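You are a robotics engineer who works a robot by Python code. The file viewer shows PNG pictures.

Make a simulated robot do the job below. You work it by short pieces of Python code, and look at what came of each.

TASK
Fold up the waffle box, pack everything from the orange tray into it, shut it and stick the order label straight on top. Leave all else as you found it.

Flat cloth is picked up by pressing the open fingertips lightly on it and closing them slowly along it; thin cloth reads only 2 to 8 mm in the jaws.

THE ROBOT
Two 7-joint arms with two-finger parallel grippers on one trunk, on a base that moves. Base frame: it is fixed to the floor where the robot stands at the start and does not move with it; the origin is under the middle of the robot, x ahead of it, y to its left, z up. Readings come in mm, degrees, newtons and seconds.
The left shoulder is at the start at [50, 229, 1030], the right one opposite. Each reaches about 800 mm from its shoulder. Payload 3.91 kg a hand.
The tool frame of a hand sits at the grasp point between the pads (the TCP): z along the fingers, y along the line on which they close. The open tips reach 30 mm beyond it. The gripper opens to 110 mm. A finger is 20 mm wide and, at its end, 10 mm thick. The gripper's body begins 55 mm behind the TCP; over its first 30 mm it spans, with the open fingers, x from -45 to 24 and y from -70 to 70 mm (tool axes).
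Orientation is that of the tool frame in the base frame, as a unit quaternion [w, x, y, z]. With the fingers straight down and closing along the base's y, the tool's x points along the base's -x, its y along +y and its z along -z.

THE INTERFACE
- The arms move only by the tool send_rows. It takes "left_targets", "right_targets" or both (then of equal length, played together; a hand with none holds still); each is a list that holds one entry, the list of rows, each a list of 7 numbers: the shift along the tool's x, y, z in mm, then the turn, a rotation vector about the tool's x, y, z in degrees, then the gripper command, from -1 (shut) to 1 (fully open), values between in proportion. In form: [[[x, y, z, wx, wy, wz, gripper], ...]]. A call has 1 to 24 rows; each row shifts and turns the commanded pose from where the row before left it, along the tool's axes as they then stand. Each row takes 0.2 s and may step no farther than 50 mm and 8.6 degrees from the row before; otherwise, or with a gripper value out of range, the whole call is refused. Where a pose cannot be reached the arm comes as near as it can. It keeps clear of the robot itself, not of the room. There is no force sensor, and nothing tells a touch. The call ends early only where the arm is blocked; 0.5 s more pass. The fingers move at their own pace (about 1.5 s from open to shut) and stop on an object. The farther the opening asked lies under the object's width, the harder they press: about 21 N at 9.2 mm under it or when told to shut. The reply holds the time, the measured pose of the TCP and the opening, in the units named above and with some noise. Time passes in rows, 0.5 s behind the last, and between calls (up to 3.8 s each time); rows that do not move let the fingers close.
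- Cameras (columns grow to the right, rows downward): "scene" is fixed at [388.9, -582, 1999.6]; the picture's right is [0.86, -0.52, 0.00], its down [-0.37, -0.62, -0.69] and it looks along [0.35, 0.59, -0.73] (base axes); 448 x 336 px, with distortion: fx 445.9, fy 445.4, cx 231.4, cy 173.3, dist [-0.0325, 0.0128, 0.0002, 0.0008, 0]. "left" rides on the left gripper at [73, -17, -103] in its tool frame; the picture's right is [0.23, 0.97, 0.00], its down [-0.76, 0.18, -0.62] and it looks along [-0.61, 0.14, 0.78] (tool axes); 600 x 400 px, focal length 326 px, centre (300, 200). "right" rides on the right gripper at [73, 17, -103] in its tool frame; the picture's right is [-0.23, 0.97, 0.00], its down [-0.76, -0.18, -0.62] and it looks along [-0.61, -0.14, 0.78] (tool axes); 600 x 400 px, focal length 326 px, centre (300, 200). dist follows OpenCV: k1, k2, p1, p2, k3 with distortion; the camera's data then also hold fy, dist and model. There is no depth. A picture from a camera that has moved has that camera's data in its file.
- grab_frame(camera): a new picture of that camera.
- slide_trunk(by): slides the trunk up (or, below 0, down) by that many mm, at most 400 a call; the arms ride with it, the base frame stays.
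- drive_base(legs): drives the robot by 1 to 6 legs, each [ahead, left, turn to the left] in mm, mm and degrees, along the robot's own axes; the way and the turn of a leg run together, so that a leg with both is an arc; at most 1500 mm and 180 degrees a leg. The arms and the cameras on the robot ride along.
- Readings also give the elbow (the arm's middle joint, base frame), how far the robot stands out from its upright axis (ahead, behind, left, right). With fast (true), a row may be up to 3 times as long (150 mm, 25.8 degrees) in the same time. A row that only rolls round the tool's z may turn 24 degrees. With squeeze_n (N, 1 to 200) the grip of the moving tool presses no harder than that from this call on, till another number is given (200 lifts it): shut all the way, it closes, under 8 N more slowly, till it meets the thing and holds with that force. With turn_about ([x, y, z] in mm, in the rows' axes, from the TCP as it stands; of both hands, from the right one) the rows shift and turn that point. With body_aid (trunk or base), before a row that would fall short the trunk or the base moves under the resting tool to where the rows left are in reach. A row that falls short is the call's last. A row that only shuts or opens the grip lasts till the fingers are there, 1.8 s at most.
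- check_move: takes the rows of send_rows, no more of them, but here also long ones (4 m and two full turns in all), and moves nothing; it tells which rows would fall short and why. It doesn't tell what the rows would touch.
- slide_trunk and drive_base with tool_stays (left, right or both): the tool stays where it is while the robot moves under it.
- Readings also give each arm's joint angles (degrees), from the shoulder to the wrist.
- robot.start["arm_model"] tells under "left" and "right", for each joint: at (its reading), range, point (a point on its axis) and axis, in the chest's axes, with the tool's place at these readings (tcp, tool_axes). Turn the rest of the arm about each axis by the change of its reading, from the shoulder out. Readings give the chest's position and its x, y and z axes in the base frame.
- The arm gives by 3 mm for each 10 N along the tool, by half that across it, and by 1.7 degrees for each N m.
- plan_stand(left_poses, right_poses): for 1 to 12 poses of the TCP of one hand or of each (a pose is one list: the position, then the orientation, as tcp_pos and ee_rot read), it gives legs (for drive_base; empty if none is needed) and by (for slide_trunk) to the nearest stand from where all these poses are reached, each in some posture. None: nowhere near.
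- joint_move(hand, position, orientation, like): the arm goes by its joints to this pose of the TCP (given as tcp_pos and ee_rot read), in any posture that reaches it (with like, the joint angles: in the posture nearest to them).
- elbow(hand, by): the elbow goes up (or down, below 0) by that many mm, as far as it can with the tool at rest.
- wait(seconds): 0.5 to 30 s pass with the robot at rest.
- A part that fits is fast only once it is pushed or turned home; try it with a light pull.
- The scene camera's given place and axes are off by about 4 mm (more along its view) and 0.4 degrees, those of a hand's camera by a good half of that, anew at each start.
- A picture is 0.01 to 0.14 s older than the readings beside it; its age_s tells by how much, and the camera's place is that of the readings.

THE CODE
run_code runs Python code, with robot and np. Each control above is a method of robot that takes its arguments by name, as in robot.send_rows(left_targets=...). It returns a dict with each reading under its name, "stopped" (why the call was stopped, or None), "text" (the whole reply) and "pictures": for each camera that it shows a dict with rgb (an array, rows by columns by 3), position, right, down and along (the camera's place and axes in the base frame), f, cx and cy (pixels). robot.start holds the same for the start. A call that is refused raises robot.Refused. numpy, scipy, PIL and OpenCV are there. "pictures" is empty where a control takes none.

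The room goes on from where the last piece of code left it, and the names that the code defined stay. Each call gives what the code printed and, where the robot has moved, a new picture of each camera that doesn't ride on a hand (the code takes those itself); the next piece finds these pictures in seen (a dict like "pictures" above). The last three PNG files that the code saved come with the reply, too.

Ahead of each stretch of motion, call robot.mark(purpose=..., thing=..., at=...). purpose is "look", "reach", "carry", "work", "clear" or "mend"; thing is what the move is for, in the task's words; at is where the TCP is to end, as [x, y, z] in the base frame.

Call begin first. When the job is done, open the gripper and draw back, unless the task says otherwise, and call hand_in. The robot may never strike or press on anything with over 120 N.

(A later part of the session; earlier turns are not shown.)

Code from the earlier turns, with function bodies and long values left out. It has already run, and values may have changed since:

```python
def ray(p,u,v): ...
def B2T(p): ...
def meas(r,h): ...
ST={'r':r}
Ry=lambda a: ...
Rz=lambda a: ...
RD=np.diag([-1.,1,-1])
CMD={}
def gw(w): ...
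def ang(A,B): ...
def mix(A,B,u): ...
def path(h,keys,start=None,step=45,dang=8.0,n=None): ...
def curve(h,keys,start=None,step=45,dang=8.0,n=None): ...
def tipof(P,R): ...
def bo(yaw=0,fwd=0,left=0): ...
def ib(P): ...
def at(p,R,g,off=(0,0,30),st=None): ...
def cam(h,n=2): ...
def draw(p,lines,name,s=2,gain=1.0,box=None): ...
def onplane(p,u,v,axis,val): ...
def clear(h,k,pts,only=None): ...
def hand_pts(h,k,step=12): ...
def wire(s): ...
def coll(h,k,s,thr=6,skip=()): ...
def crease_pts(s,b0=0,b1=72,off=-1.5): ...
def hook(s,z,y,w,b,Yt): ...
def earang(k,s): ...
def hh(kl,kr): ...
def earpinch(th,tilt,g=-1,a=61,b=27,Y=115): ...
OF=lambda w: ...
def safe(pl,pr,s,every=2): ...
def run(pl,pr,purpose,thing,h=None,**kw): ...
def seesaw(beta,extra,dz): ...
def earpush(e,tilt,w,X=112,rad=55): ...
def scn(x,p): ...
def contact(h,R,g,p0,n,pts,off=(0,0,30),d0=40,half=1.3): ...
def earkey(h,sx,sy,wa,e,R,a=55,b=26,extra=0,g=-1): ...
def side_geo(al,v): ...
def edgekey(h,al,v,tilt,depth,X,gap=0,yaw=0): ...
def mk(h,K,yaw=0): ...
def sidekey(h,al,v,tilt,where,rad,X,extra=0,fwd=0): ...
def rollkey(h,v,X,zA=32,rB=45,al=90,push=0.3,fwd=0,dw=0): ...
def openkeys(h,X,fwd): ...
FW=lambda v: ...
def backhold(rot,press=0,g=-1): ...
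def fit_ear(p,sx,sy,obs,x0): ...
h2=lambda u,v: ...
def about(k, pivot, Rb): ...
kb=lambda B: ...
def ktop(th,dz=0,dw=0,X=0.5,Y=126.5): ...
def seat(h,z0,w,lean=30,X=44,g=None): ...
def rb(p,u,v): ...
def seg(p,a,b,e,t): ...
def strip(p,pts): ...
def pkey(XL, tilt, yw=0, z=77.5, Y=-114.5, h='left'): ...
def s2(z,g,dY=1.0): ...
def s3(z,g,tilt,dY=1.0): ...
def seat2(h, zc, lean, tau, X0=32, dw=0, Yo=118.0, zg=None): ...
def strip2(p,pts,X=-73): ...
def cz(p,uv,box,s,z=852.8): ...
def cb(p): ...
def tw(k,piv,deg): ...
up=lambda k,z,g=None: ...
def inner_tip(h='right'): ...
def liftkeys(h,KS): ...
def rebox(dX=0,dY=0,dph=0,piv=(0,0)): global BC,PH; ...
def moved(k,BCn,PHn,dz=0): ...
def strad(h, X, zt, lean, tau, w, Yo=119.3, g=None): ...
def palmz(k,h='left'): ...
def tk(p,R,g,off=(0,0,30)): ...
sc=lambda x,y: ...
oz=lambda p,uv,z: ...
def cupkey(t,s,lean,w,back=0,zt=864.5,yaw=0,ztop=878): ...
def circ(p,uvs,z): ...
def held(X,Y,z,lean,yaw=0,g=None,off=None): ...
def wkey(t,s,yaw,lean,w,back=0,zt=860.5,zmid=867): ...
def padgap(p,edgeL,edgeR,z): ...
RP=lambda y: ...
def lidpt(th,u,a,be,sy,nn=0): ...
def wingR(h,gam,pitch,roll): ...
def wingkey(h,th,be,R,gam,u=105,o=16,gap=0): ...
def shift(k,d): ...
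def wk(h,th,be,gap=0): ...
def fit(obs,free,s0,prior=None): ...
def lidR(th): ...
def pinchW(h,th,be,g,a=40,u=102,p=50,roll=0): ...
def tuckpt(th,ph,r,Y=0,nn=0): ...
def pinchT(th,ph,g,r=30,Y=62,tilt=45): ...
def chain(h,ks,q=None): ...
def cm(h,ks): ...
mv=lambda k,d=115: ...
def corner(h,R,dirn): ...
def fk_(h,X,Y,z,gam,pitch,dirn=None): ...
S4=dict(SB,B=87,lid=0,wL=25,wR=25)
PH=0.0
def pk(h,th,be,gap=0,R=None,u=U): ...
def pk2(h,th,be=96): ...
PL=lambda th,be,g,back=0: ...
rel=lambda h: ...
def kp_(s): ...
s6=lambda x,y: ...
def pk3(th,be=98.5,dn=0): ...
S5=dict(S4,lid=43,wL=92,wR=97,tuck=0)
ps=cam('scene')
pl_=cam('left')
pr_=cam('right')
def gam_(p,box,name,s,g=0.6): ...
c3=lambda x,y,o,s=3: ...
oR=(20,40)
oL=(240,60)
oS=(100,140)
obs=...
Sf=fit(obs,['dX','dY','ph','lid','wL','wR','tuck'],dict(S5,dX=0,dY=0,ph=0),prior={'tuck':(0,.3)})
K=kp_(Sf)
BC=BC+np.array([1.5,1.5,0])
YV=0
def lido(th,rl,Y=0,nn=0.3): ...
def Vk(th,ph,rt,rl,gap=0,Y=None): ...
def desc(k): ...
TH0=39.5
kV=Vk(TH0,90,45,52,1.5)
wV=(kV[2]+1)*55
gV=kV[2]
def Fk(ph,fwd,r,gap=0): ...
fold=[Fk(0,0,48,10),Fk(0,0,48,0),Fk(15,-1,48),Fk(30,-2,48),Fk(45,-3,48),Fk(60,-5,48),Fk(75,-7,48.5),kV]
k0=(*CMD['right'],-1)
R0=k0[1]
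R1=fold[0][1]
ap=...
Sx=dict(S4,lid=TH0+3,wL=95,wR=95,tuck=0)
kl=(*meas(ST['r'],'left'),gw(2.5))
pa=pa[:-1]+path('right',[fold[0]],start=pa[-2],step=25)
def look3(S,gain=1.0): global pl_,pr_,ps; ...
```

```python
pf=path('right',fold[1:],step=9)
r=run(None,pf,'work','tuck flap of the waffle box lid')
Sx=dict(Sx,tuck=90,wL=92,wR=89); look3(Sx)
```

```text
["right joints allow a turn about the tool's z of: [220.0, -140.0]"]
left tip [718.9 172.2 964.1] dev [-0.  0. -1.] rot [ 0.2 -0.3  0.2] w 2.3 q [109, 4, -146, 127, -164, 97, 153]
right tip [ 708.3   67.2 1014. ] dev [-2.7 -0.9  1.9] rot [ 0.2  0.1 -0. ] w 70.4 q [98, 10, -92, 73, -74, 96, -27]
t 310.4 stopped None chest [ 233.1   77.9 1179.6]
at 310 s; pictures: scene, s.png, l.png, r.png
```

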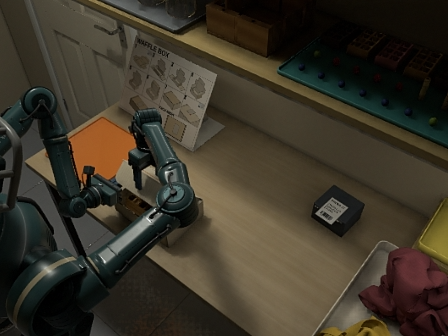

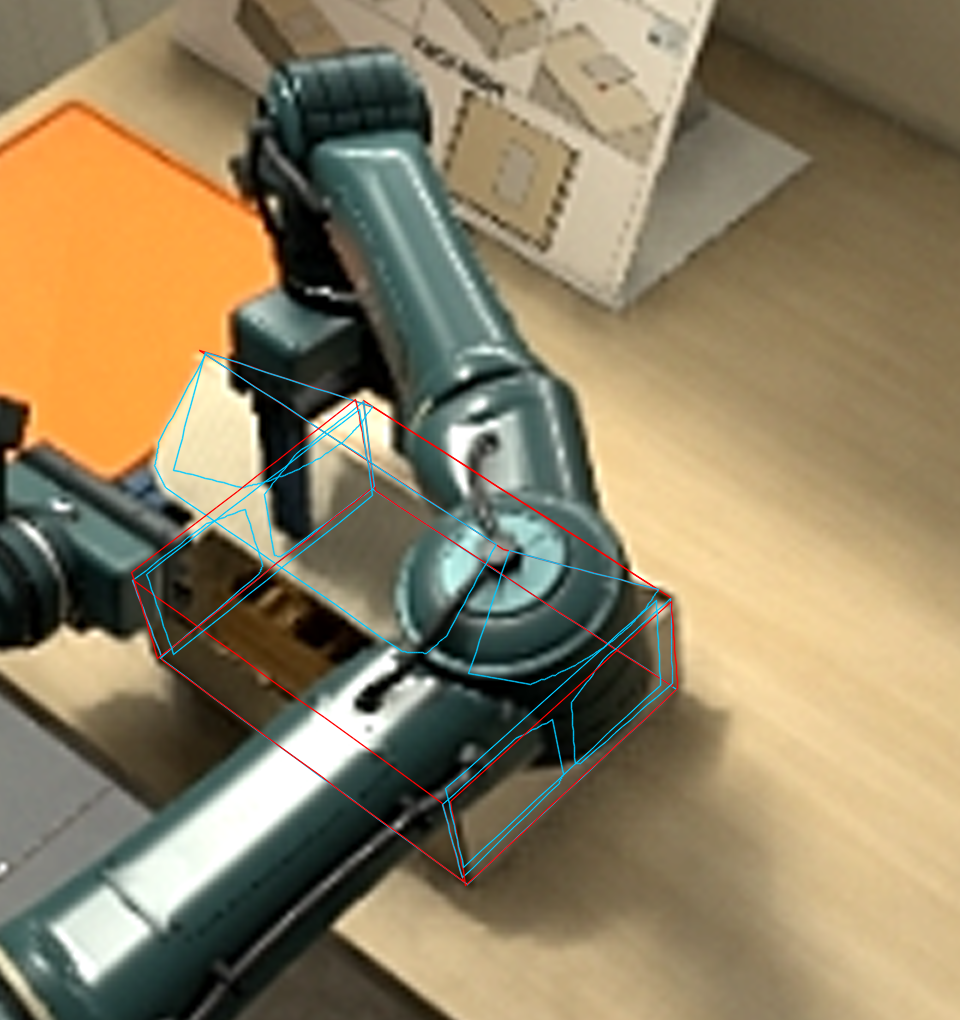

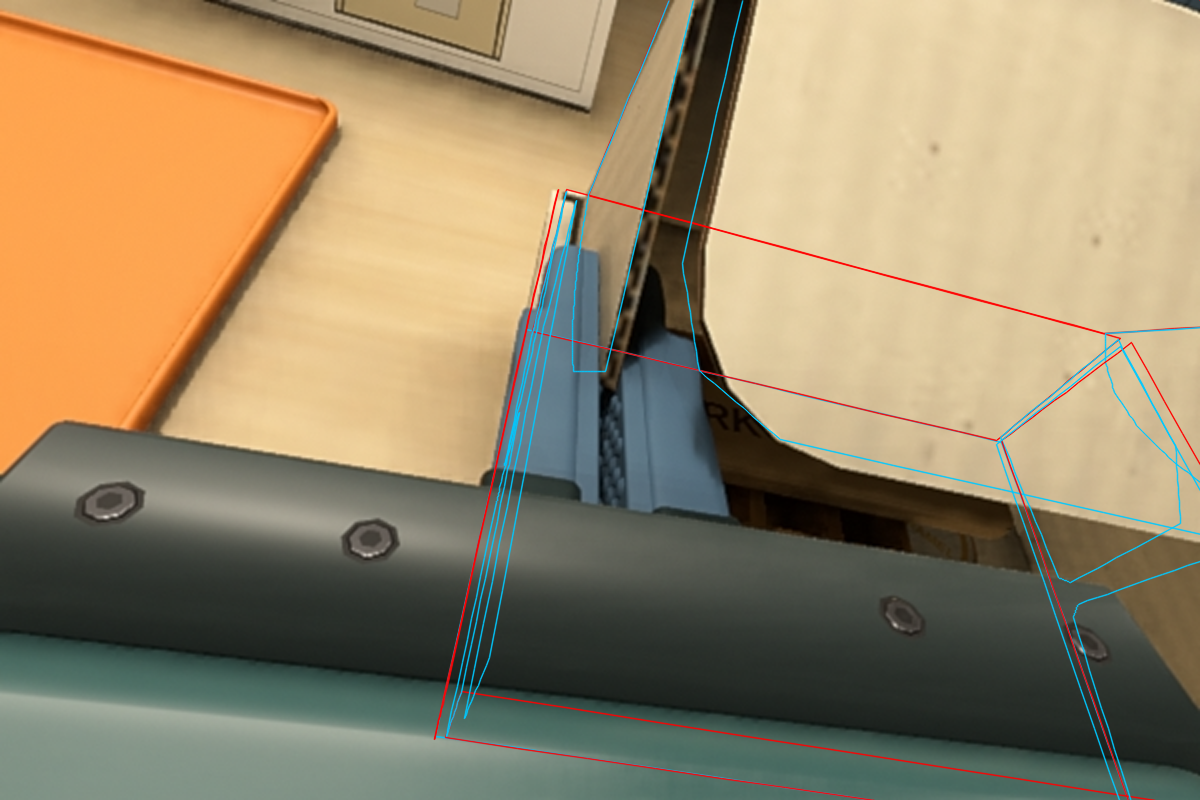

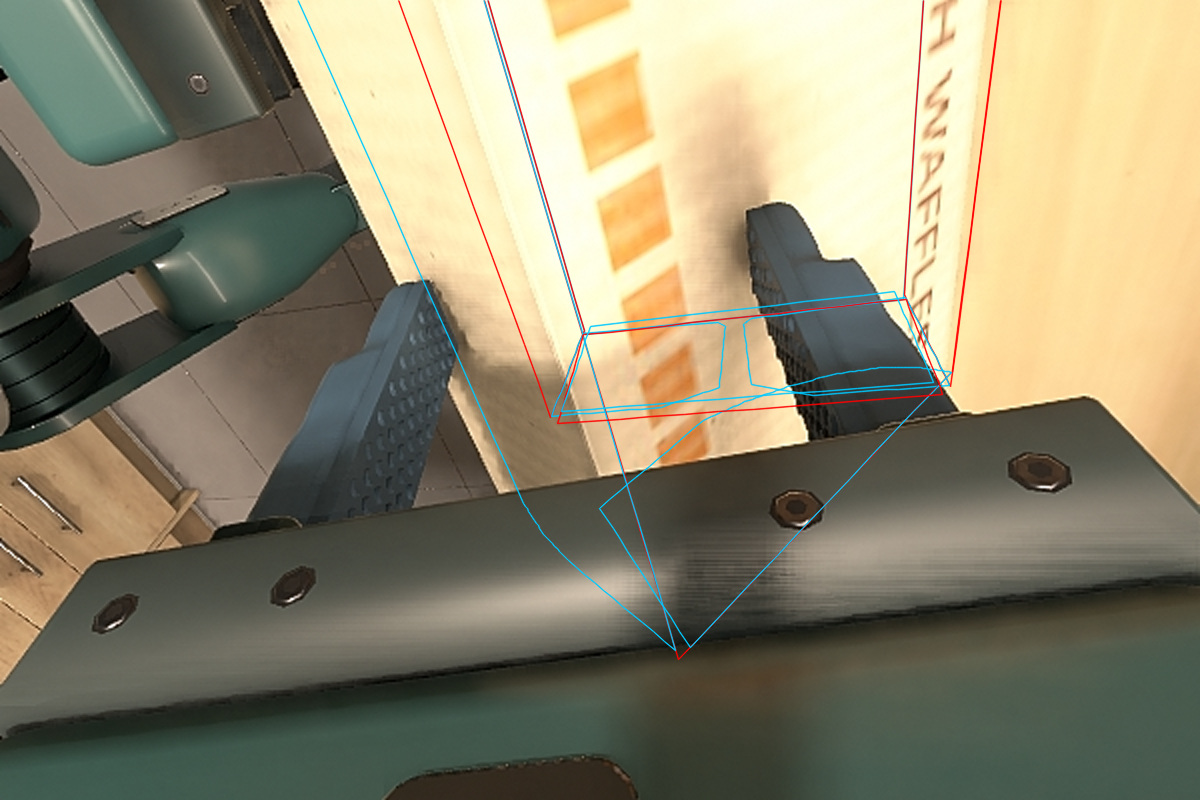

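```python
def rayb(p,uv):
    o,d=ray(p,*uv); return ib(B2T(o)),Rz(-PH)@B2T(d)
def lineY(obs):
    # a line parallel to Y seen from several cameras -> X,z
    A=[];b=[]
    for p,uv in obs:
        o,d=rayb(p,uv); n=np.array([-d[2],d[0]]); n/=np.linalg.norm(n); A.append(n); b.append(n@o[[0,2]])
    x=np.linalg.lstsq(np.array(A),np.array(b),rcond=None)[0]; return x.round(1),(np.array(A)@x-b).round(1)
print('tip edge',lineY([(pr_,h2(262,0)),(pr_,h2(397,283)),(pr_,h2(498,492)),(pl_,h2(840,468)),(pl_,h2(1198,540))]))
for ph in (80,85,90): print(ph,tuckpt(TH0,ph,68,0,1.3).round(1),tuckpt(TH0,ph,0).round(1))
for uv in ((437,0),(598,472),(475,0)): print(onplane(pr_,*h2(*uv),2,195.5))
P,R=meas(ST['r'],'right'); w=ST['r']['right_width']
for sy in(-1,1): print(ib(P+R@[0,sy*w/2,30]).round(1))
print(lido(TH0,52,0,1.3))
gam_(pr_,(150,0,450,260),'r.png',4,2.0)
```

```text
tip edge (array([-73.6, 156.8]), array([ 0.1,  0.1, -0.2,  0.5, -0.5]))
80 [-76.    0.  163.3] [-16.1   0.  195.7]
85 [-72.9   0.  158.2] [-16.1   0.  195.7]
90 [-69.4   0.  153.4] [-16.1   0.  195.7]
[-23.   63.6 195.5]
[-22.2 -28.6 195.5]
[-17.8  62.5 195.5]
[-53.9  -0.8 169.3]
[ 15.6  -0.8 158.6]
[ 17.94274239   0.         156.39073211]
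at 310 s; pictures: r.png
```

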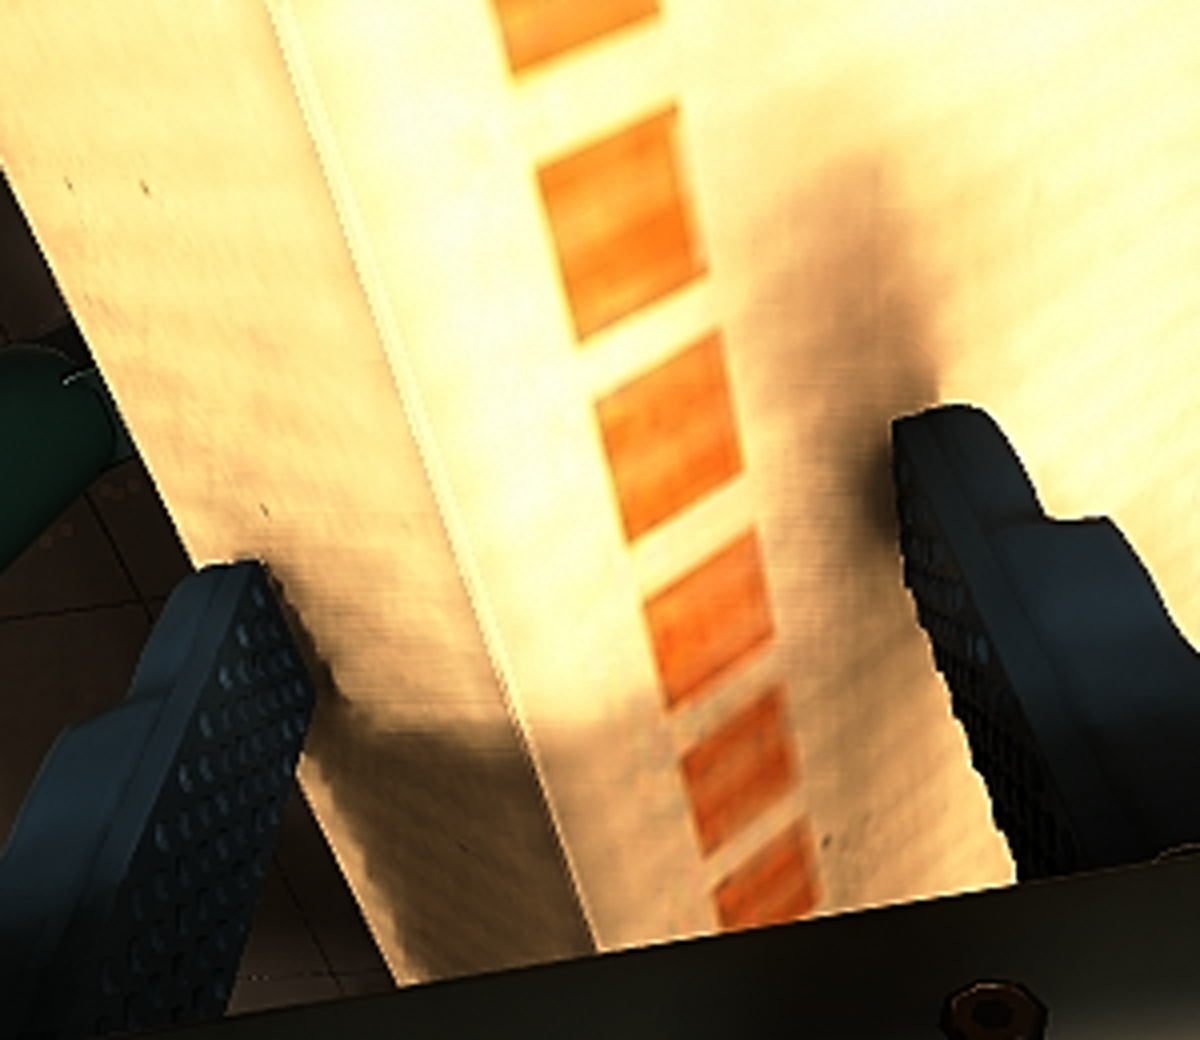

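```python
kr=shift(kV,[2.0,0.5,-3.0])
kl0=(*CMD['left'],-1); zl=kl0[1][:,2]
gl=gw(13)
pl=[(kl0[0],kl0[1],gl)]*2+path('left',[(kl0[0]-zl*25,kl0[1],gl,15),(kl0[0]-zl*115,kl0[1],gl,35)],start=(kl0[0],kl0[1],gl))
cm('left',pl)
safe(pl,[kr],dict(Sx,tuck=90),every=1)
```

```text
left left hand would fall short: row 7 (row 7: the arm would meet the robot's body; short by 4.0 mm and 0.0 degrees; the last pose is in reach with the trunk moved by 50.0 mm; with body_aid the robot looks for a place from which the rows are in reach)
rows 7 hand-hand 33.7 low {'left': 90.2, 'right': 152.2} near {('left', 'wL'): (5.1, 'f-', 0), ('right', 'lid'): (1.7, 'f+', 0), ('right', 'tuck'): (-1.8, 'f-', 0)}
at 310 s; pictures: scene
```

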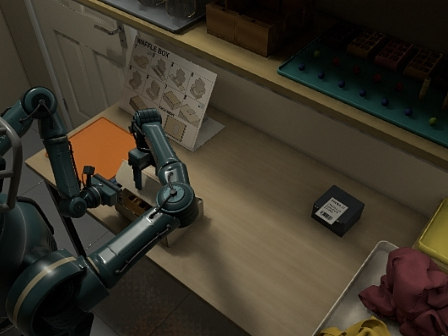

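```python
def hp(head,pitch,roll=180): return Rz(PH+head)@Ry(-(90-pitch))@Rz(roll)@RD
print(ang(hp(2,14),kl0[1]),ang(hp(-2,14),kl0[1]))
k1=(kl0[0]-zl*22,kl0[1],gl); k2=(kl0[0]-zl*62,kl0[1],gl)
for head,pit,tip in((-40,25,[-85,165,135]),(-50,25,[-80,170,135]),(-35,30,[-85,160,135])):
    k3=at([-80,128,131],mix(kl0[1],hp(head,pit),.3),gl); k4=at(tip,hp(head,pit),gl)
    pl=[(kl0[0],kl0[1],gl)]*2+path('left',[k1],start=(kl0[0],kl0[1],gl),step=15)+curve('left',[k2,k3,k4],start=k1,step=25,dang=7.5)
    cm('left',pl); safe(pl,[kr],dict(Sx,tuck=88),every=1); chain('left',[k2,k3,k4])
    print([ (i,coll('left',k,dict(Sx,tuck=88),10)) for i,k in enumerate(pl) if coll('left',k,dict(Sx,tuck=88),10)])
    print('hh later',hh(k4,Vk(69,108,45,52)))
```

```text
1.4007671278942295 3.7466654252437697
left left hand would fall short: row 7, 8, 9, 10, 11, 12 (row 7: joint 3, 5 at its end (1 is at the shoulder); short by 13.0 mm and 4.0 degrees; another posture of the arm reaches the last pose; with body_aid the robot looks for a place from which the rows are in reach)
rows 12 hand-hand 33.7 low {'left': 90.2, 'right': 152.2} near {('left', 'wL'): (5.1, 'f-', 0), ('right', 'lid'): (1.7, 'f+', 0), ('right', 'tuck'): (-3.0, 'f-', 0)}
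left [-69. 103. 130.] [ 105.    6. -140.  137. -164.  111.  149.] 0.5 0.0
left [-80. 128. 131.] [ 116.    7. -147.  144. -164.   99.  156.] 25.2 0.0
left [-85. 165. 135.] [  16.   79.  -40.  142. -156.   27.   46.] 0.0 2.0
[(0, {'wL': {'f+': 7.8, 'f-': 5.1}}), (1, {'wL': {'f+': 7.8, 'f-': 5.1}}), (2, {'wL': {'f+': 7.8, 'f-': 5.1}}), (3, {'wL': {'f+': 7.8, 'f-': 5.1}}), (4, {'wL': {'f+': 8.6, 'f-': 5.8}})]
hh later 83.2
left left hand would fall short: row 7, 8, 9, 10, 11, 12, 13 (row 7: joint 3, 5 at its end (1 is at the shoulder); short by 13.0 mm and 5.0 degrees; another posture of the arm reaches the last pose; with body_aid the robot looks for a place from which the rows are in reach)
rows 13 hand-hand 33.7 low {'left': 90.2, 'right': 152.2} near {('left', 'wL'): (5.1, 'f-', 0), ('right', 'lid'): (1.7, 'f+', 0), ('right', 'tuck'): (-3.0, 'f-', 0)}
left [-69. 103. 130.] [ 105.    6. -140.  137. -164.  111.  149.] 0.5 0.0
left [-80. 128. 131.] [ 116.   11. -147.  144. -164.   97.  153.] 24.0 0.0
left [-80. 170. 135.] [  29.   83.  -51.  135. -118.   15.    9.] 0.0 9.0
[(0, {'wL': {'f+': 7.8, 'f-': 5.1}}), (1, {'wL': {'f+': 7.8, 'f-': 5.1}}), (2, {'wL': {'f+': 7.8, 'f-': 5.1}}), (3, {'wL': {'f+': 7.8, 'f-': 5.1}}), (4, {'wL': {'f+': 9.0, 'f-': 6.4}})]
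hh later 87.8
left left hand would fall short: row 7, 8, 9, 10, 11 (row 7: joint 3, 5 at its end (1 is at the shoulder); short by 18.0 mm and 6.0 degrees; the last pose is in reach with the trunk moved by 50.0 mm; with body_aid the robot looks for a place from which the rows are in reach)
rows 11 hand-hand 33.7 low {'left': 90.2, 'right': 152.2} near {('left', 'wL'): (5.1, 'f-', 0), ('right', 'lid'): (1.7, 'f+', 0), ('right', 'tuck'): (-3.0, 'f-', 0)}
left [-69. 103. 130.] [ 105.    6. -140.  137. -164.  111.  149.] 0.5 0.0
left [-80. 128. 131.] [ 116.    9. -147.  144. -164.   98.  154.] 17.7 0.0
left [-85. 160. 135.] [  51.   78.  -73.  144. -159.   39.   58.] 10.6 0.0
[(0, {'wL': {'f+': 7.8, 'f-': 5.1}}), (1, {'wL': {'f+': 7.8, 'f-': 5.1}}), (2, {'wL': {'f+': 7.8, 'f-': 5.1}}), (3, {'wL': {'f+': 7.8, 'f-': 5.1}}), (4, {'wL': {'f+': 9.4, 'f-': 6.9}})]
hh later 77.0
at 310 s; pictures: scene
```

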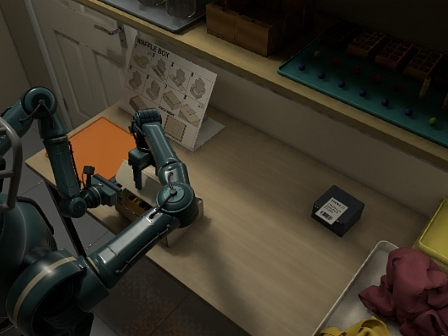

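```python
for head,pit,tip in((2,14,[-104,104,138]),(10,22,[-88,150,145]),(5,25,[-85,145,145]),(15,28,[-80,160,150])):
    k4=at(tip,hp(head,pit),gl); k3=(kl0[0]-zl*72+[0,8,0],mix(kl0[1],k4[1],.15),gl)
    pl=[(kl0[0],kl0[1],gl)]*2+path('left',[k1],start=(kl0[0],kl0[1],gl),step=15)+curve('left',[k2,k4] if head==2 else [k2,k3,k4],start=k1,step=25,dang=7.5)
    cm('left',pl); chain('left',[k2,k4])
    print([ (i,coll('left',k,dict(Sx,tuck=88),10,skip=('wL',))) for i,k in enumerate(pl) if coll('left',k,dict(Sx,tuck=88),10,skip=('wL',))])
    print('hh later',min(hh(k,kr) for k in pl),hh(k4,Vk(69,108,45,52)))
```

```text
left every row is in reach
left [-69. 103. 130.] [ 105.    6. -140.  137. -164.  111.  149.] 0.5 0.0
left [-104.  104.  138.] [ 107.   -2. -141.  142. -155.  115.  158.] 9.3 0.0
[]
hh later 33.7 17.4
left left hand would fall short: row 8 (row 8: joint 4 at its end (1 is at the shoulder); short by 6.0 mm and 1.0 degrees; the last pose is in reach with the trunk moved by 50.0 mm; with body_aid the robot looks for a place from which the rows are in reach)
left [-69. 103. 130.] [ 105.    6. -140.  137. -164.  111.  149.] 0.5 0.0
left [-88. 150. 145.] [ 108.   17. -134.  144. -153.  111.  145.] 5.1 0.0
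[]
hh later 33.7 24.0
left left hand would fall short: row 8 (row 8: joint 4 at its end (1 is at the shoulder); short by 17.0 mm and 4.0 degrees; the last pose is in reach with the trunk moved by 50.0 mm; with body_aid the robot looks for a place from which the rows are in reach)
left [-69. 103. 130.] [ 105.    6. -140.  137. -164.  111.  149.] 0.5 0.0
left [-85. 145. 145.] [ 106.   25. -131.  144. -159.  105.  135.] 16.0 0.0
[]
hh later 33.7 24.4
left every row is in reach
left [-69. 103. 130.] [ 105.    6. -140.  137. -164.  111.  149.] 0.5 0.0
left [-80. 160. 150.] [ 109.   23. -127.  143. -145.  106.  140.] 0.0 1.0
[]
hh later 33.7 20.6
at 310 s; pictures: scene
```

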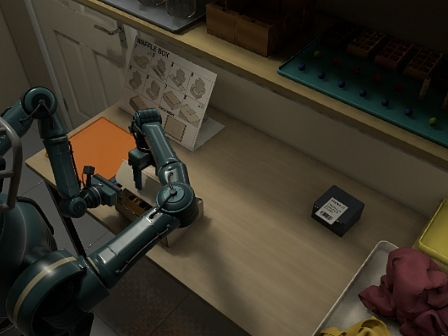

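```python
for head,pit,tip in((2,14,[-104,104,138]),(15,28,[-80,160,150]),(15,28,[-70,185,150])):
    k4=at(tip,hp(head,pit),gl)
    for kk in (Vk(55,108,45,52),Vk(69,108,45,52)):
        print(tip,clear('right',kk,hand_pts('left',k4)),clear('left',k4,hand_pts('right',kk)))
```

```text
[-104, 104, 138] {'f+': 121.0, 'f-': 79.8, 'body': 61.6, 'wrist': 96.4, 'cam': 107.5, 'brk': 131.6} {'f+': 69.6, 'f-': 95.1, 'body': 61.6, 'wrist': 97.4, 'cam': 104.7, 'brk': 129.9}
[-104, 104, 138] {'f+': 98.1, 'f-': 64.6, 'body': 17.4, 'wrist': 38.9, 'cam': 59.1, 'brk': 81.8} {'f+': 46.3, 'f-': 60.5, 'body': 17.4, 'wrist': 60.5, 'cam': 59.8, 'brk': 86.8}
[-80, 160, 150] {'f+': 121.0, 'f-': 71.7, 'body': 49.9, 'wrist': 49.0, 'cam': 73.8, 'brk': 90.5} {'f+': 88.0, 'f-': 107.4, 'body': 48.6, 'wrist': 70.0, 'cam': 88.9, 'brk': 117.1}
[-80, 160, 150] {'f+': 98.8, 'f-': 65.4, 'body': 40.4, 'wrist': 20.6, 'cam': 21.9, 'brk': 34.1} {'f+': 40.4, 'f-': 69.5, 'body': 21.1, 'wrist': 39.7, 'cam': 66.0, 'brk': 85.3}
[-70, 185, 150] {'f+': 129.0, 'f-': 91.9, 'body': 70.7, 'wrist': 62.4, 'cam': 65.5, 'brk': 90.7} {'f+': 94.0, 'f-': 118.8, 'body': 62.2, 'wrist': 83.5, 'cam': 97.9, 'brk': 123.2}
[-70, 185, 150] {'f+': 111.3, 'f-': 85.3, 'body': 61.7, 'wrist': 44.1, 'cam': 14.3, 'brk': 45.4} {'f+': 56.2, 'f-': 88.2, 'body': 14.3, 'wrist': 43.8, 'cam': 80.1, 'brk': 95.1}
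at 310 s; pictures: none, as the robot has not moved
```

```python
for head,pit,tip in((0,28,[-35,225,150]),(-10,30,[-25,220,150]),(-20,35,[-25,215,150]),(-25,45,[-35,215,150]),(5,25,[-50,220,130]),(-10,15,[-10,215,120])):
    k4=at(tip,hp(head,pit),gl); k3=at([-72,150,143],hp(8,23),gl)
    pl=[(kl0[0],kl0[1],gl)]*2+path('left',[k1],start=(kl0[0],kl0[1],gl),step=15)+curve('left',[k2,k3,k4],start=k1,step=28,dang=7.5)
    cm('left',pl); chain('left',[k2,k3,k4])
    print([ (i,coll('left',k,dict(Sx,tuck=88),10)) for i,k in enumerate(pl) if i>3 and coll('left',k,dict(Sx,tuck=88),10)])
    print('hh later',min(hh(k,kr) for k in pl),hh(k4,Vk(69,108,45,52)))
```

```text
left left hand would fall short: row 8, 9, 10 (row 8: joint 4 at its end (1 is at the shoulder); short by 8.0 mm and 1.0 degrees; another posture of the arm reaches the last pose; with body_aid the robot looks for a place from which the rows are in reach)
left [-69. 103. 130.] [ 105.    6. -140.  137. -164.  111.  149.] 0.5 0.0
left [-72. 150. 143.] [ 106.   23. -132.  143. -159.  106.  137.] 0.0 1.0
left [-35. 225. 150.] [  80.   66. -100.  144. -164.   78.   92.] 30.1 0.0
[(4, {'wL': {'f-': 7.8}})]
hh later 33.7 60.0
left left hand would fall short: row 8, 9, 10, 11 (row 8: joint 4 at its end (1 is at the shoulder); short by 14.0 mm and 2.0 degrees; another posture of the arm reaches the last pose; with body_aid the robot looks for a place from which the rows are in reach)
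left [-69. 103. 130.] [ 105.    6. -140.  137. -164.  111.  149.] 0.5 0.0
left [-72. 150. 143.] [ 106.   23. -132.  143. -159.  106.  137.] 0.0 1.0
left [-25. 220. 150.] [  70.   72.  -86.  141. -164.   62.   78.] 1.9 0.0
[(4, {'wL': {'f-': 8.5}})]
hh later 33.7 66.8
left left hand would fall short: row 8, 9, 10, 11, 12 (row 8: joint 4 at its end (1 is at the shoulder); short by 9.0 mm and 1.0 degrees; another posture of the arm reaches the last pose; with body_aid the robot looks for a place from which the rows are in reach)
left [-69. 103. 130.] [ 105.    6. -140.  137. -164.  111.  149.] 0.5 0.0
left [-72. 150. 143.] [ 106.   23. -132.  143. -159.  106.  137.] 0.0 1.0
left [-25. 215. 150.] [  64.   75.  -75.  138. -147.   51.   60.] 0.0 6.0
[(4, {'wL': {'f+': 9.8, 'f-': 7.6}})]
hh later 33.7 73.3
left left hand would fall short: row 8, 9, 10, 11, 12, 13 (row 8: joint 4 at its end (1 is at the shoulder); short by 11.0 mm and 2.0 degrees; another posture of the arm reaches the last pose; with body_aid the robot looks for a place from which the rows are in reach)
left [-69. 103. 130.] [ 105.    6. -140.  137. -164.  111.  149.] 0.5 0.0
left [-72. 150. 143.] [ 106.   23. -132.  143. -159.  106.  137.] 0.0 1.0
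left [-35. 215. 150.] [  76.   75.  -80.  135. -125.   55.   45.] 0.0 9.0
[(4, {'wL': {'f-': 8.3}})]
hh later 33.7 74.8
left left hand would fall short: row 9, 10 (row 9: joint 4 at its end (1 is at the shoulder); short by 20.0 mm and 1.0 degrees; the last pose is in reach with the trunk moved by 50.0 mm; with body_aid the robot looks for a place from which the rows are in reach)
left [-69. 103. 130.] [ 105.    6. -140.  137. -164.  111.  149.] 0.5 0.0
left [-72. 150. 143.] [ 106.   23. -132.  143. -159.  106.  137.] 0.0 1.0
left [-50. 220. 130.] [  99.   53. -130.  144. -164.   90.  115.] 58.4 0.0
[(4, {'wL': {'f+': 9.0, 'f-': 6.6}})]
hh later 33.7 54.8
left left hand would fall short: row 9, 10, 11, 12 (row 9: joint 4 at its end (1 is at the shoulder); short by 25.0 mm and 6.0 degrees; another posture of the arm reaches the last pose; with body_aid the robot looks for a place from which the rows are in reach)
left [-69. 103. 130.] [ 105.    6. -140.  137. -164.  111.  149.] 0.5 0.0
left [-72. 150. 143.] [ 106.   23. -132.  143. -159.  106.  137.] 0.0 1.0
left [-10. 215. 120.] [  85.   67. -121.  143. -164.   69.  105.] 156.6 0.0
[(4, {'wL': {'f+': 9.2, 'f-': 6.8}})]
hh later 33.7 76.5
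at 310 s; pictures: scene
```

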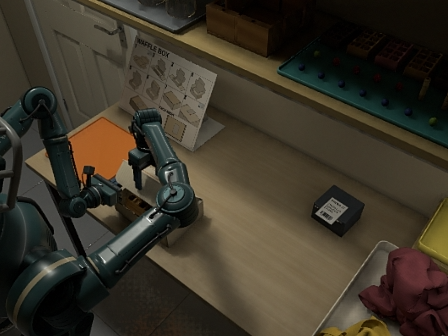

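```python
res=[]
for head,pit,tip in((0,45,[-20,215,150]),(-10,50,[-15,215,150]),(-20,55,[-15,210,150]),(0,60,[-25,215,150])):
    k4=at(tip,hp(head,pit),gl); k3=at([-68,138,134],hp(8,21),gl); k3b=at([-48,175,140],hp(7,33),gl)
    pl=[(kl0[0],kl0[1],gl)]*2+path('left',[k1],start=(kl0[0],kl0[1],gl),step=15)+curve('left',[k2,k3,k3b,k4],start=k1,step=28,dang=7.5)
    cm('left',pl); chain('left',[k3,k3b,k4]); res.append(pl)
    print([ (i,coll('left',k,dict(Sx,tuck=88),10)) for i,k in enumerate(pl) if i>3 and coll('left',k,dict(Sx,tuck=88),10)])
    print('hh later',min(hh(k,kr) for k in pl),hh(k4,Vk(69,108,45,52)))
```

```text
left every row is in reach
left [-68. 138. 134.] [ 105.   17. -134.  140. -159.  108.  141.] 0.0 4.0
left [-48. 175. 140.] [  98.   43. -116.  141. -157.   93.  113.] 0.0 3.0
left [-20. 215. 150.] [  91.   61.  -97.  135. -138.   76.   82.] 0.0 9.0
[(4, {'wL': {'f+': 9.9, 'f-': 7.8}})]
hh later 33.7 50.0
left every row is in reach
left [-68. 138. 134.] [ 105.   17. -134.  140. -159.  108.  141.] 0.0 4.0
left [-48. 175. 140.] [  98.   43. -116.  141. -157.   93.  113.] 0.0 3.0
left [-15. 215. 150.] [  87.   64.  -89.  131. -128.   69.   64.] 0.0 13.0
[(4, {'wL': {'f-': 8.6}})]
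hh later 33.7 57.8
left every row is in reach
left [-68. 138. 134.] [ 105.   17. -134.  140. -159.  108.  141.] 0.0 4.0
left [-48. 175. 140.] [  98.   43. -116.  141. -157.   93.  113.] 0.0 3.0
left [-15. 210. 150.] [  85.   65.  -84.  127. -116.   67.   47.] 0.0 17.0
[(4, {'wL': {'f+': 9.7, 'f-': 7.6}})]
hh later 33.7 59.4
left every row is in reach
left [-68. 138. 134.] [ 105.   17. -134.  140. -159.  108.  141.] 0.0 4.0
left [-48. 175. 140.] [  98.   43. -116.  141. -157.   93.  113.] 0.0 3.0
left [-25. 215. 150.] [  95.   58.  -94.  127. -116.   79.   72.] 0.0 17.0
[(4, {'wL': {'f+': 9.7, 'f-': 7.5}})]
hh later 33.7 50.0
at 310 s; pictures: scene
```

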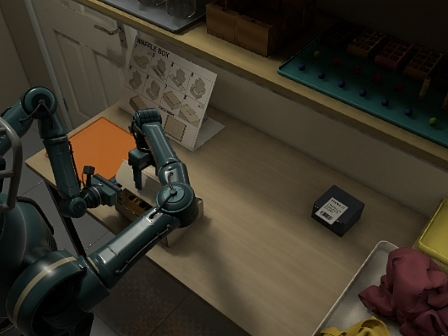

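```python
r=run(None,[kr],'work','waffle box lid',quiet=True)
r=run(res[2],None,'clear','left wing of the waffle box lid')
Sx=dict(Sx,tuck=89,wL=89); look3(Sx)
```

```text
["right joints allow a turn about the tool's z of: [220.0, -140.0]"]
["left joints allow a turn about the tool's z of: [230.0, -120.0]"]
left tip [ 711.1  276.8 1000. ] dev [-1.3 -1.2  0. ] rot [-0.  -0.   0.1] w 13.0 q [132, 54, -139, 127, -111, 43, 60]
right tip [ 712.2   67.1 1009.1] dev [-0.7 -1.5  0. ] rot [0.1 0.2 0.2] w 70.4 q [98, 10, -92, 73, -75, 95, -28]
t 314.3 stopped None chest [ 233.2   77.9 1179.6]
at 314 s; pictures: scene, s.png, l.png, r.png
```

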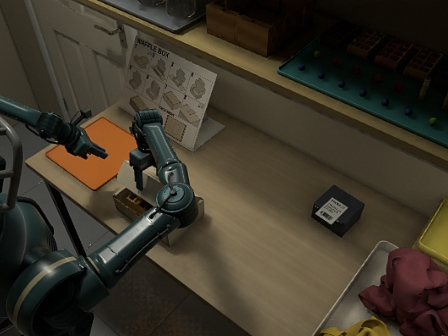

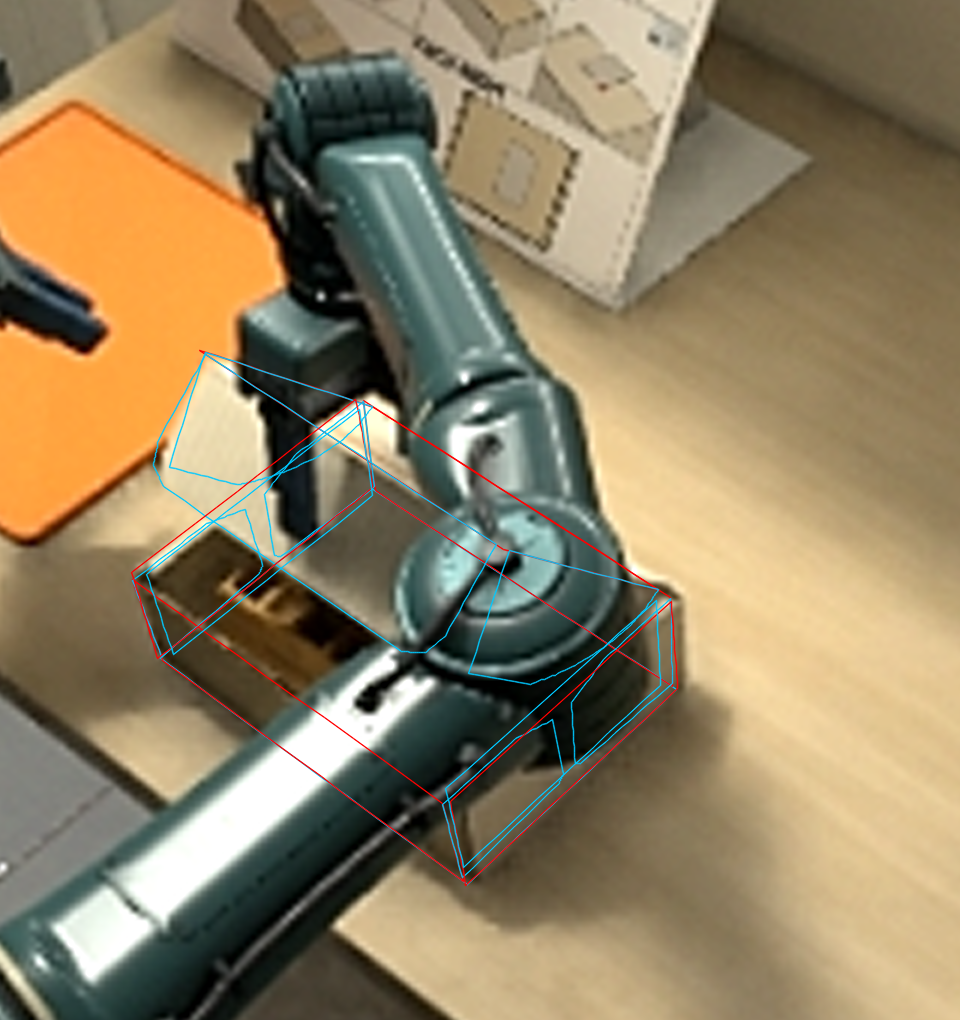

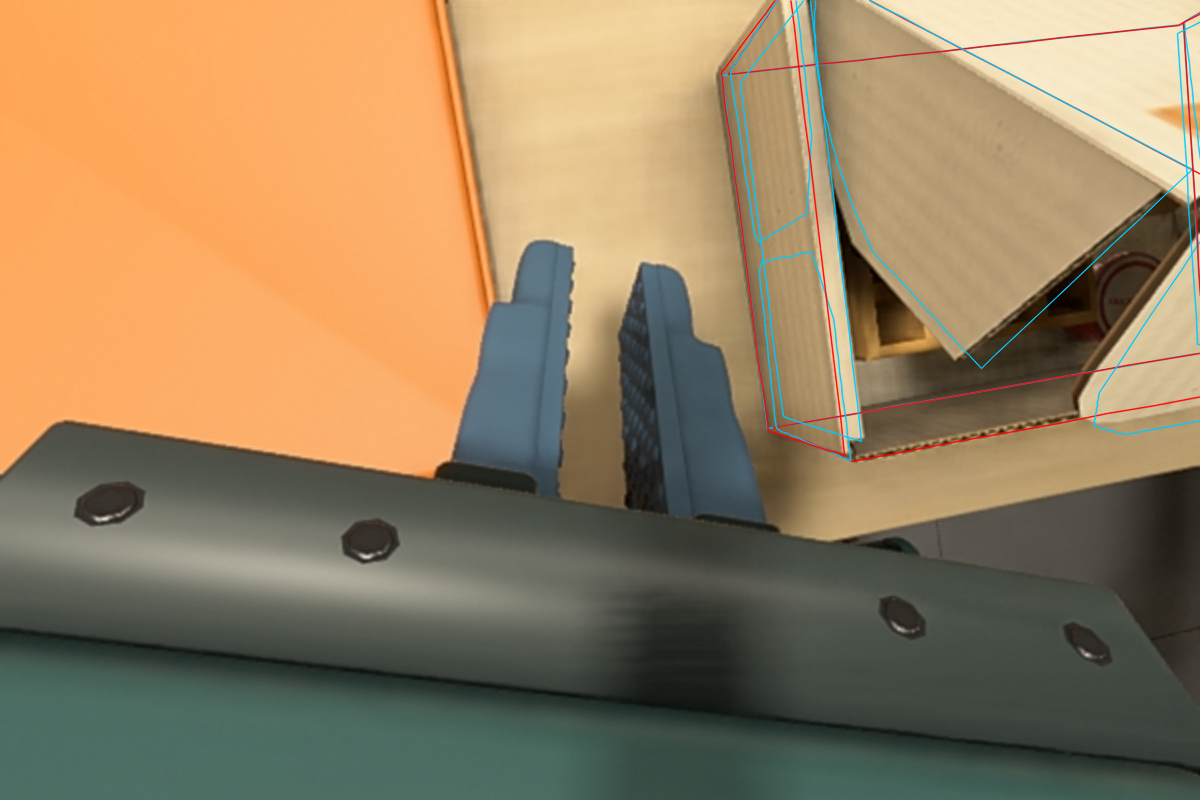

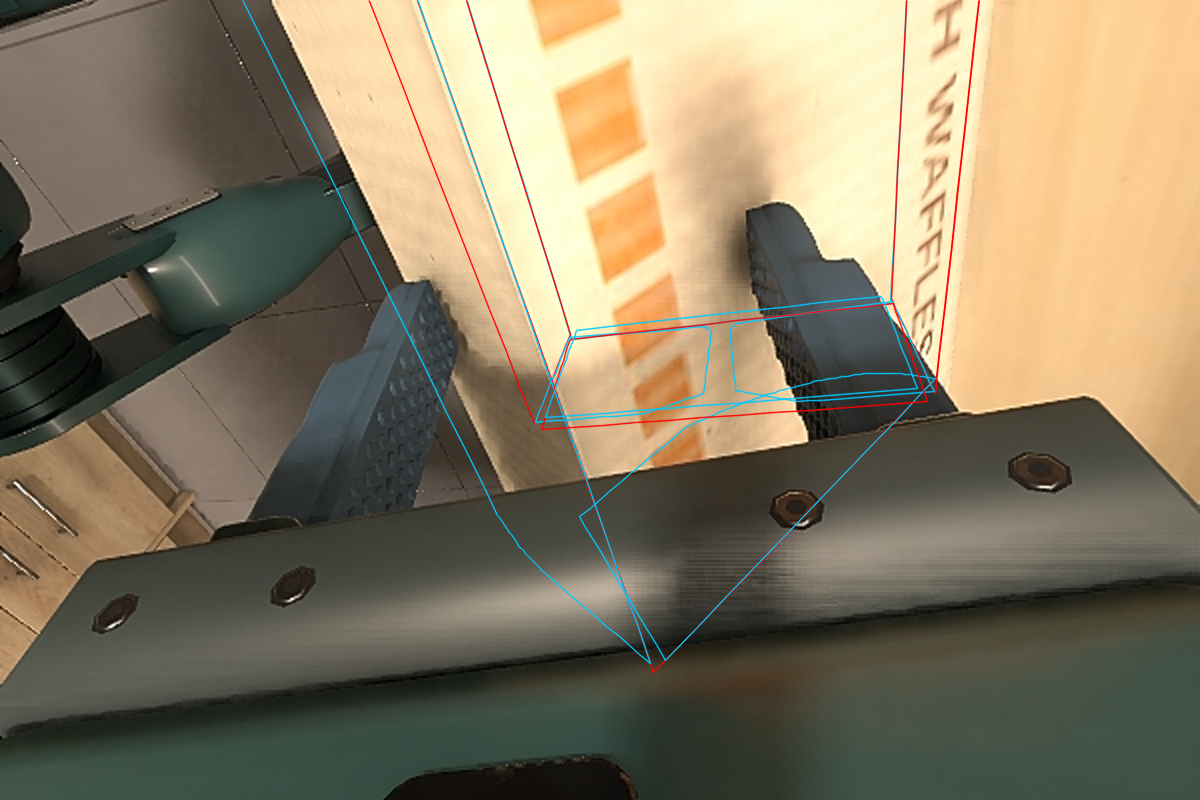

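```python
def Vo(th,ph,rt=45,rl=52):
    k=Vk(th,ph,rt,rl,1.5); return shift(k,lidR(th-TH0)@np.array([2.0,0.5,-3.0]))
pv=[Vo(41.5,96),Vo(44,102),Vo(47,108),Vo(50,108),Vo(53,108),Vo(56,108)]
for k in pv: print(desc(k))
r=run(None,pv,'work','waffle box lid')
Sx=dict(Sx,lid=59,tuck=108); look3(Sx)
```

```text
([-15.7, 0.5, 153.8], 'fwd', -4.1, 'w', 66.6)
([-17.2, 0.5, 147.9], 'fwd', 0.9, 'w', 62.8)
([-18.9, 0.5, 141.3], 'fwd', 6.3, 'w', 58.9)
([-22.4, 0.5, 135.8], 'fwd', 9.3, 'w', 58.9)
([-25.5, 0.5, 130.1], 'fwd', 12.3, 'w', 58.9)
([-28.3, 0.5, 124.2], 'fwd', 15.3, 'w', 58.9)
["right joints allow a turn about the tool's z of: [180.0, -160.0]"]
left tip [710.9 276.9 999.8] dev [-1.6 -1.2 -0.2] rot [ 0.1 -0.   0.2] w 13.0 q [132, 54, -139, 127, -111, 43, 60]
right tip [698.1  69.  975. ] dev [-1.1  0.4  0.7] rot [ 0.1 -0.3 -0.1] w 60.0 q [99, 17, -99, 101, -98, 80, -5]
t 316.1 stopped None chest [ 233.    77.7 1179.7]
at 316 s; pictures: scene, s.png, l.png, r.png
```

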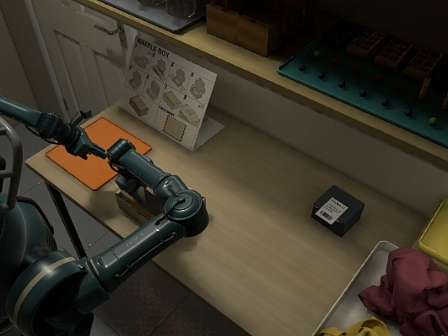

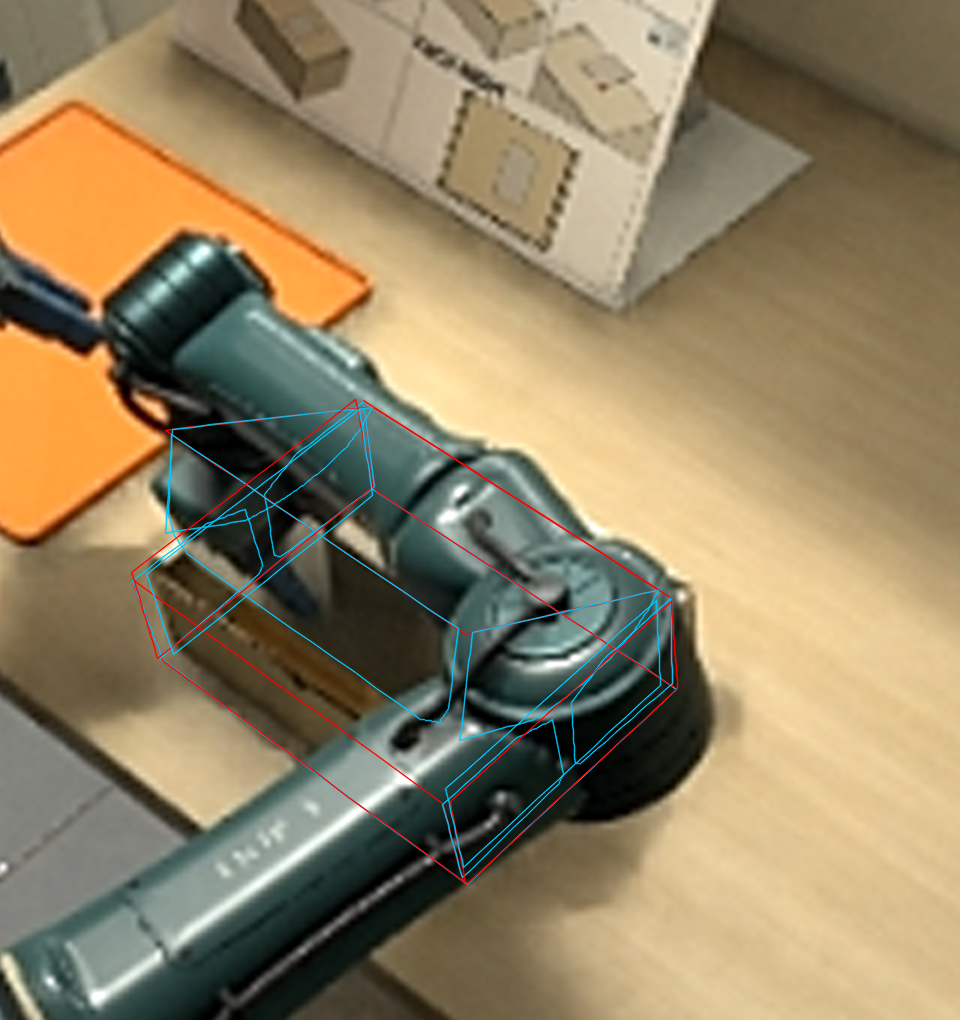

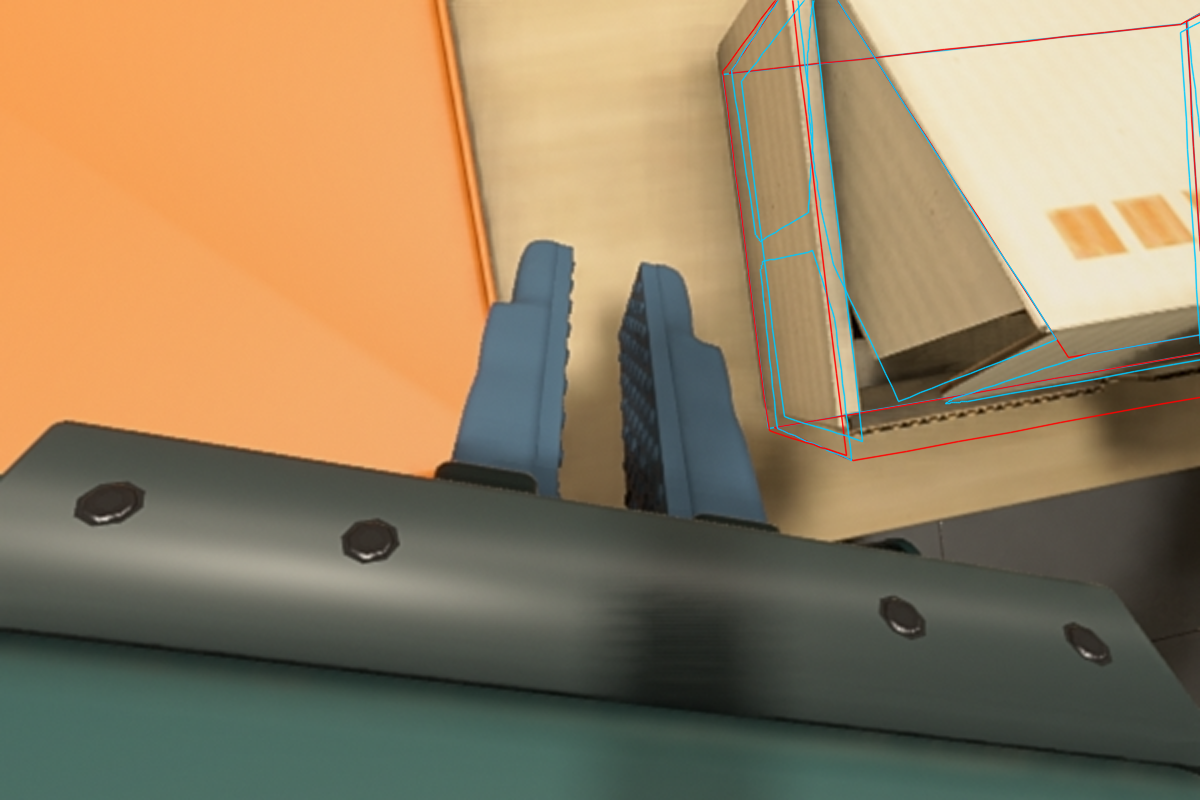

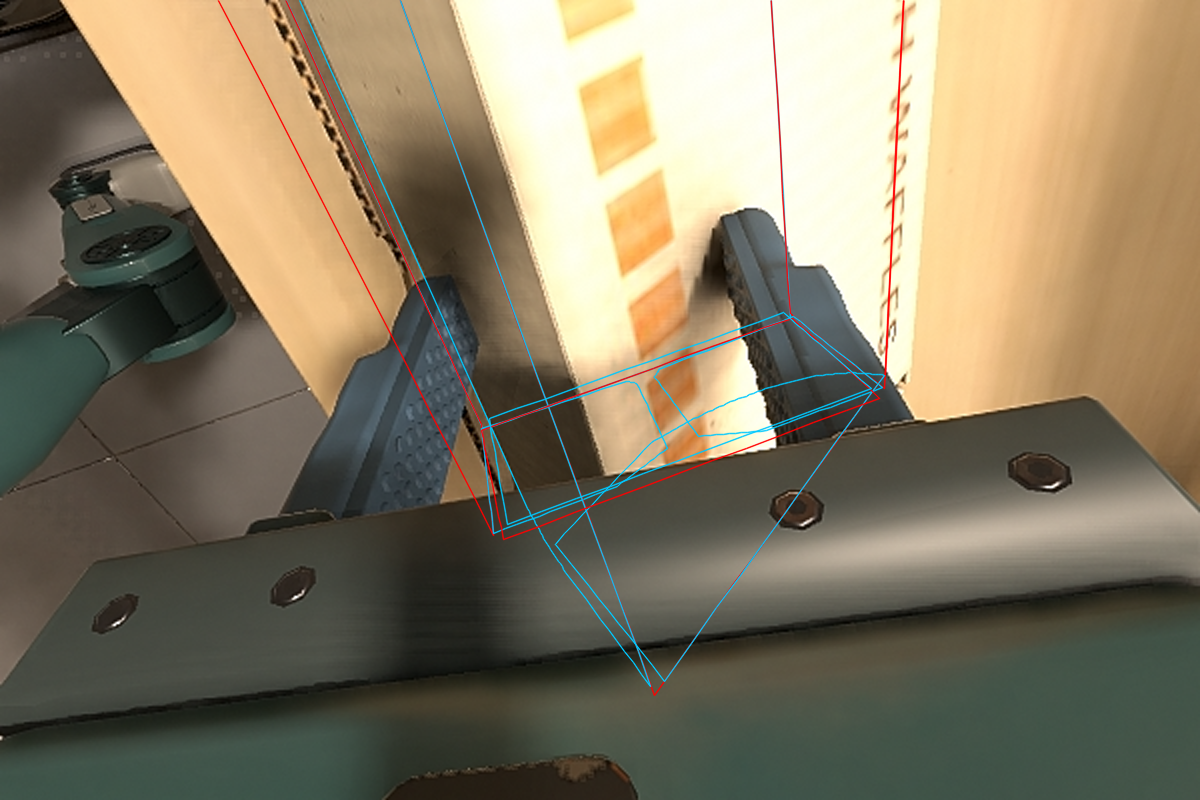

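```python
print('front top R',[onplane(pr_,*h2(*uv),2,73).tolist() for uv in((272,0),(385,240),(495,485))])
print('front top L',[onplane(pl_,*h2(*uv),2,73).tolist() for uv in((852,434),(1100,382),(1195,371))])
print('back foot L',onplane(pl_,*h2(717,50),2,0),'hinge R',[onplane(pr_,*h2(*uv),2,74).tolist() for uv in((940,0),(908,378))])
print('scene',onplane(ps,*s6(148,563),2,74),onplane(ps,*s6(172,645),2,0),onplane(ps,*s6(690,592),2,74))
gam_(pl_,(400,130,600,240),'l.png',7,0.7); gam_(pr_,(100,0,330,260),'r.png',4,0.6)
```

```text
front top R [[-74.2, 67.5, 73.0], [-74.2, 8.4, 73.0], [-75.9, -91.2, 73.0]]
front top L [[-75.2, 113.9, 73.0], [-72.3, 12.9, 73.0], [-74.5, -28.1, 73.0]]
back foot L [ 92.  118.6   0. ] hinge R [[96.1, 23.4, 74.0], [95.3, -113.6, 74.0]]
scene [-72.1 116.8  74. ] [-69.9 120.5   0. ] [  93.5 -120.8   74. ]
at 316 s; pictures: l.png, r.png
```

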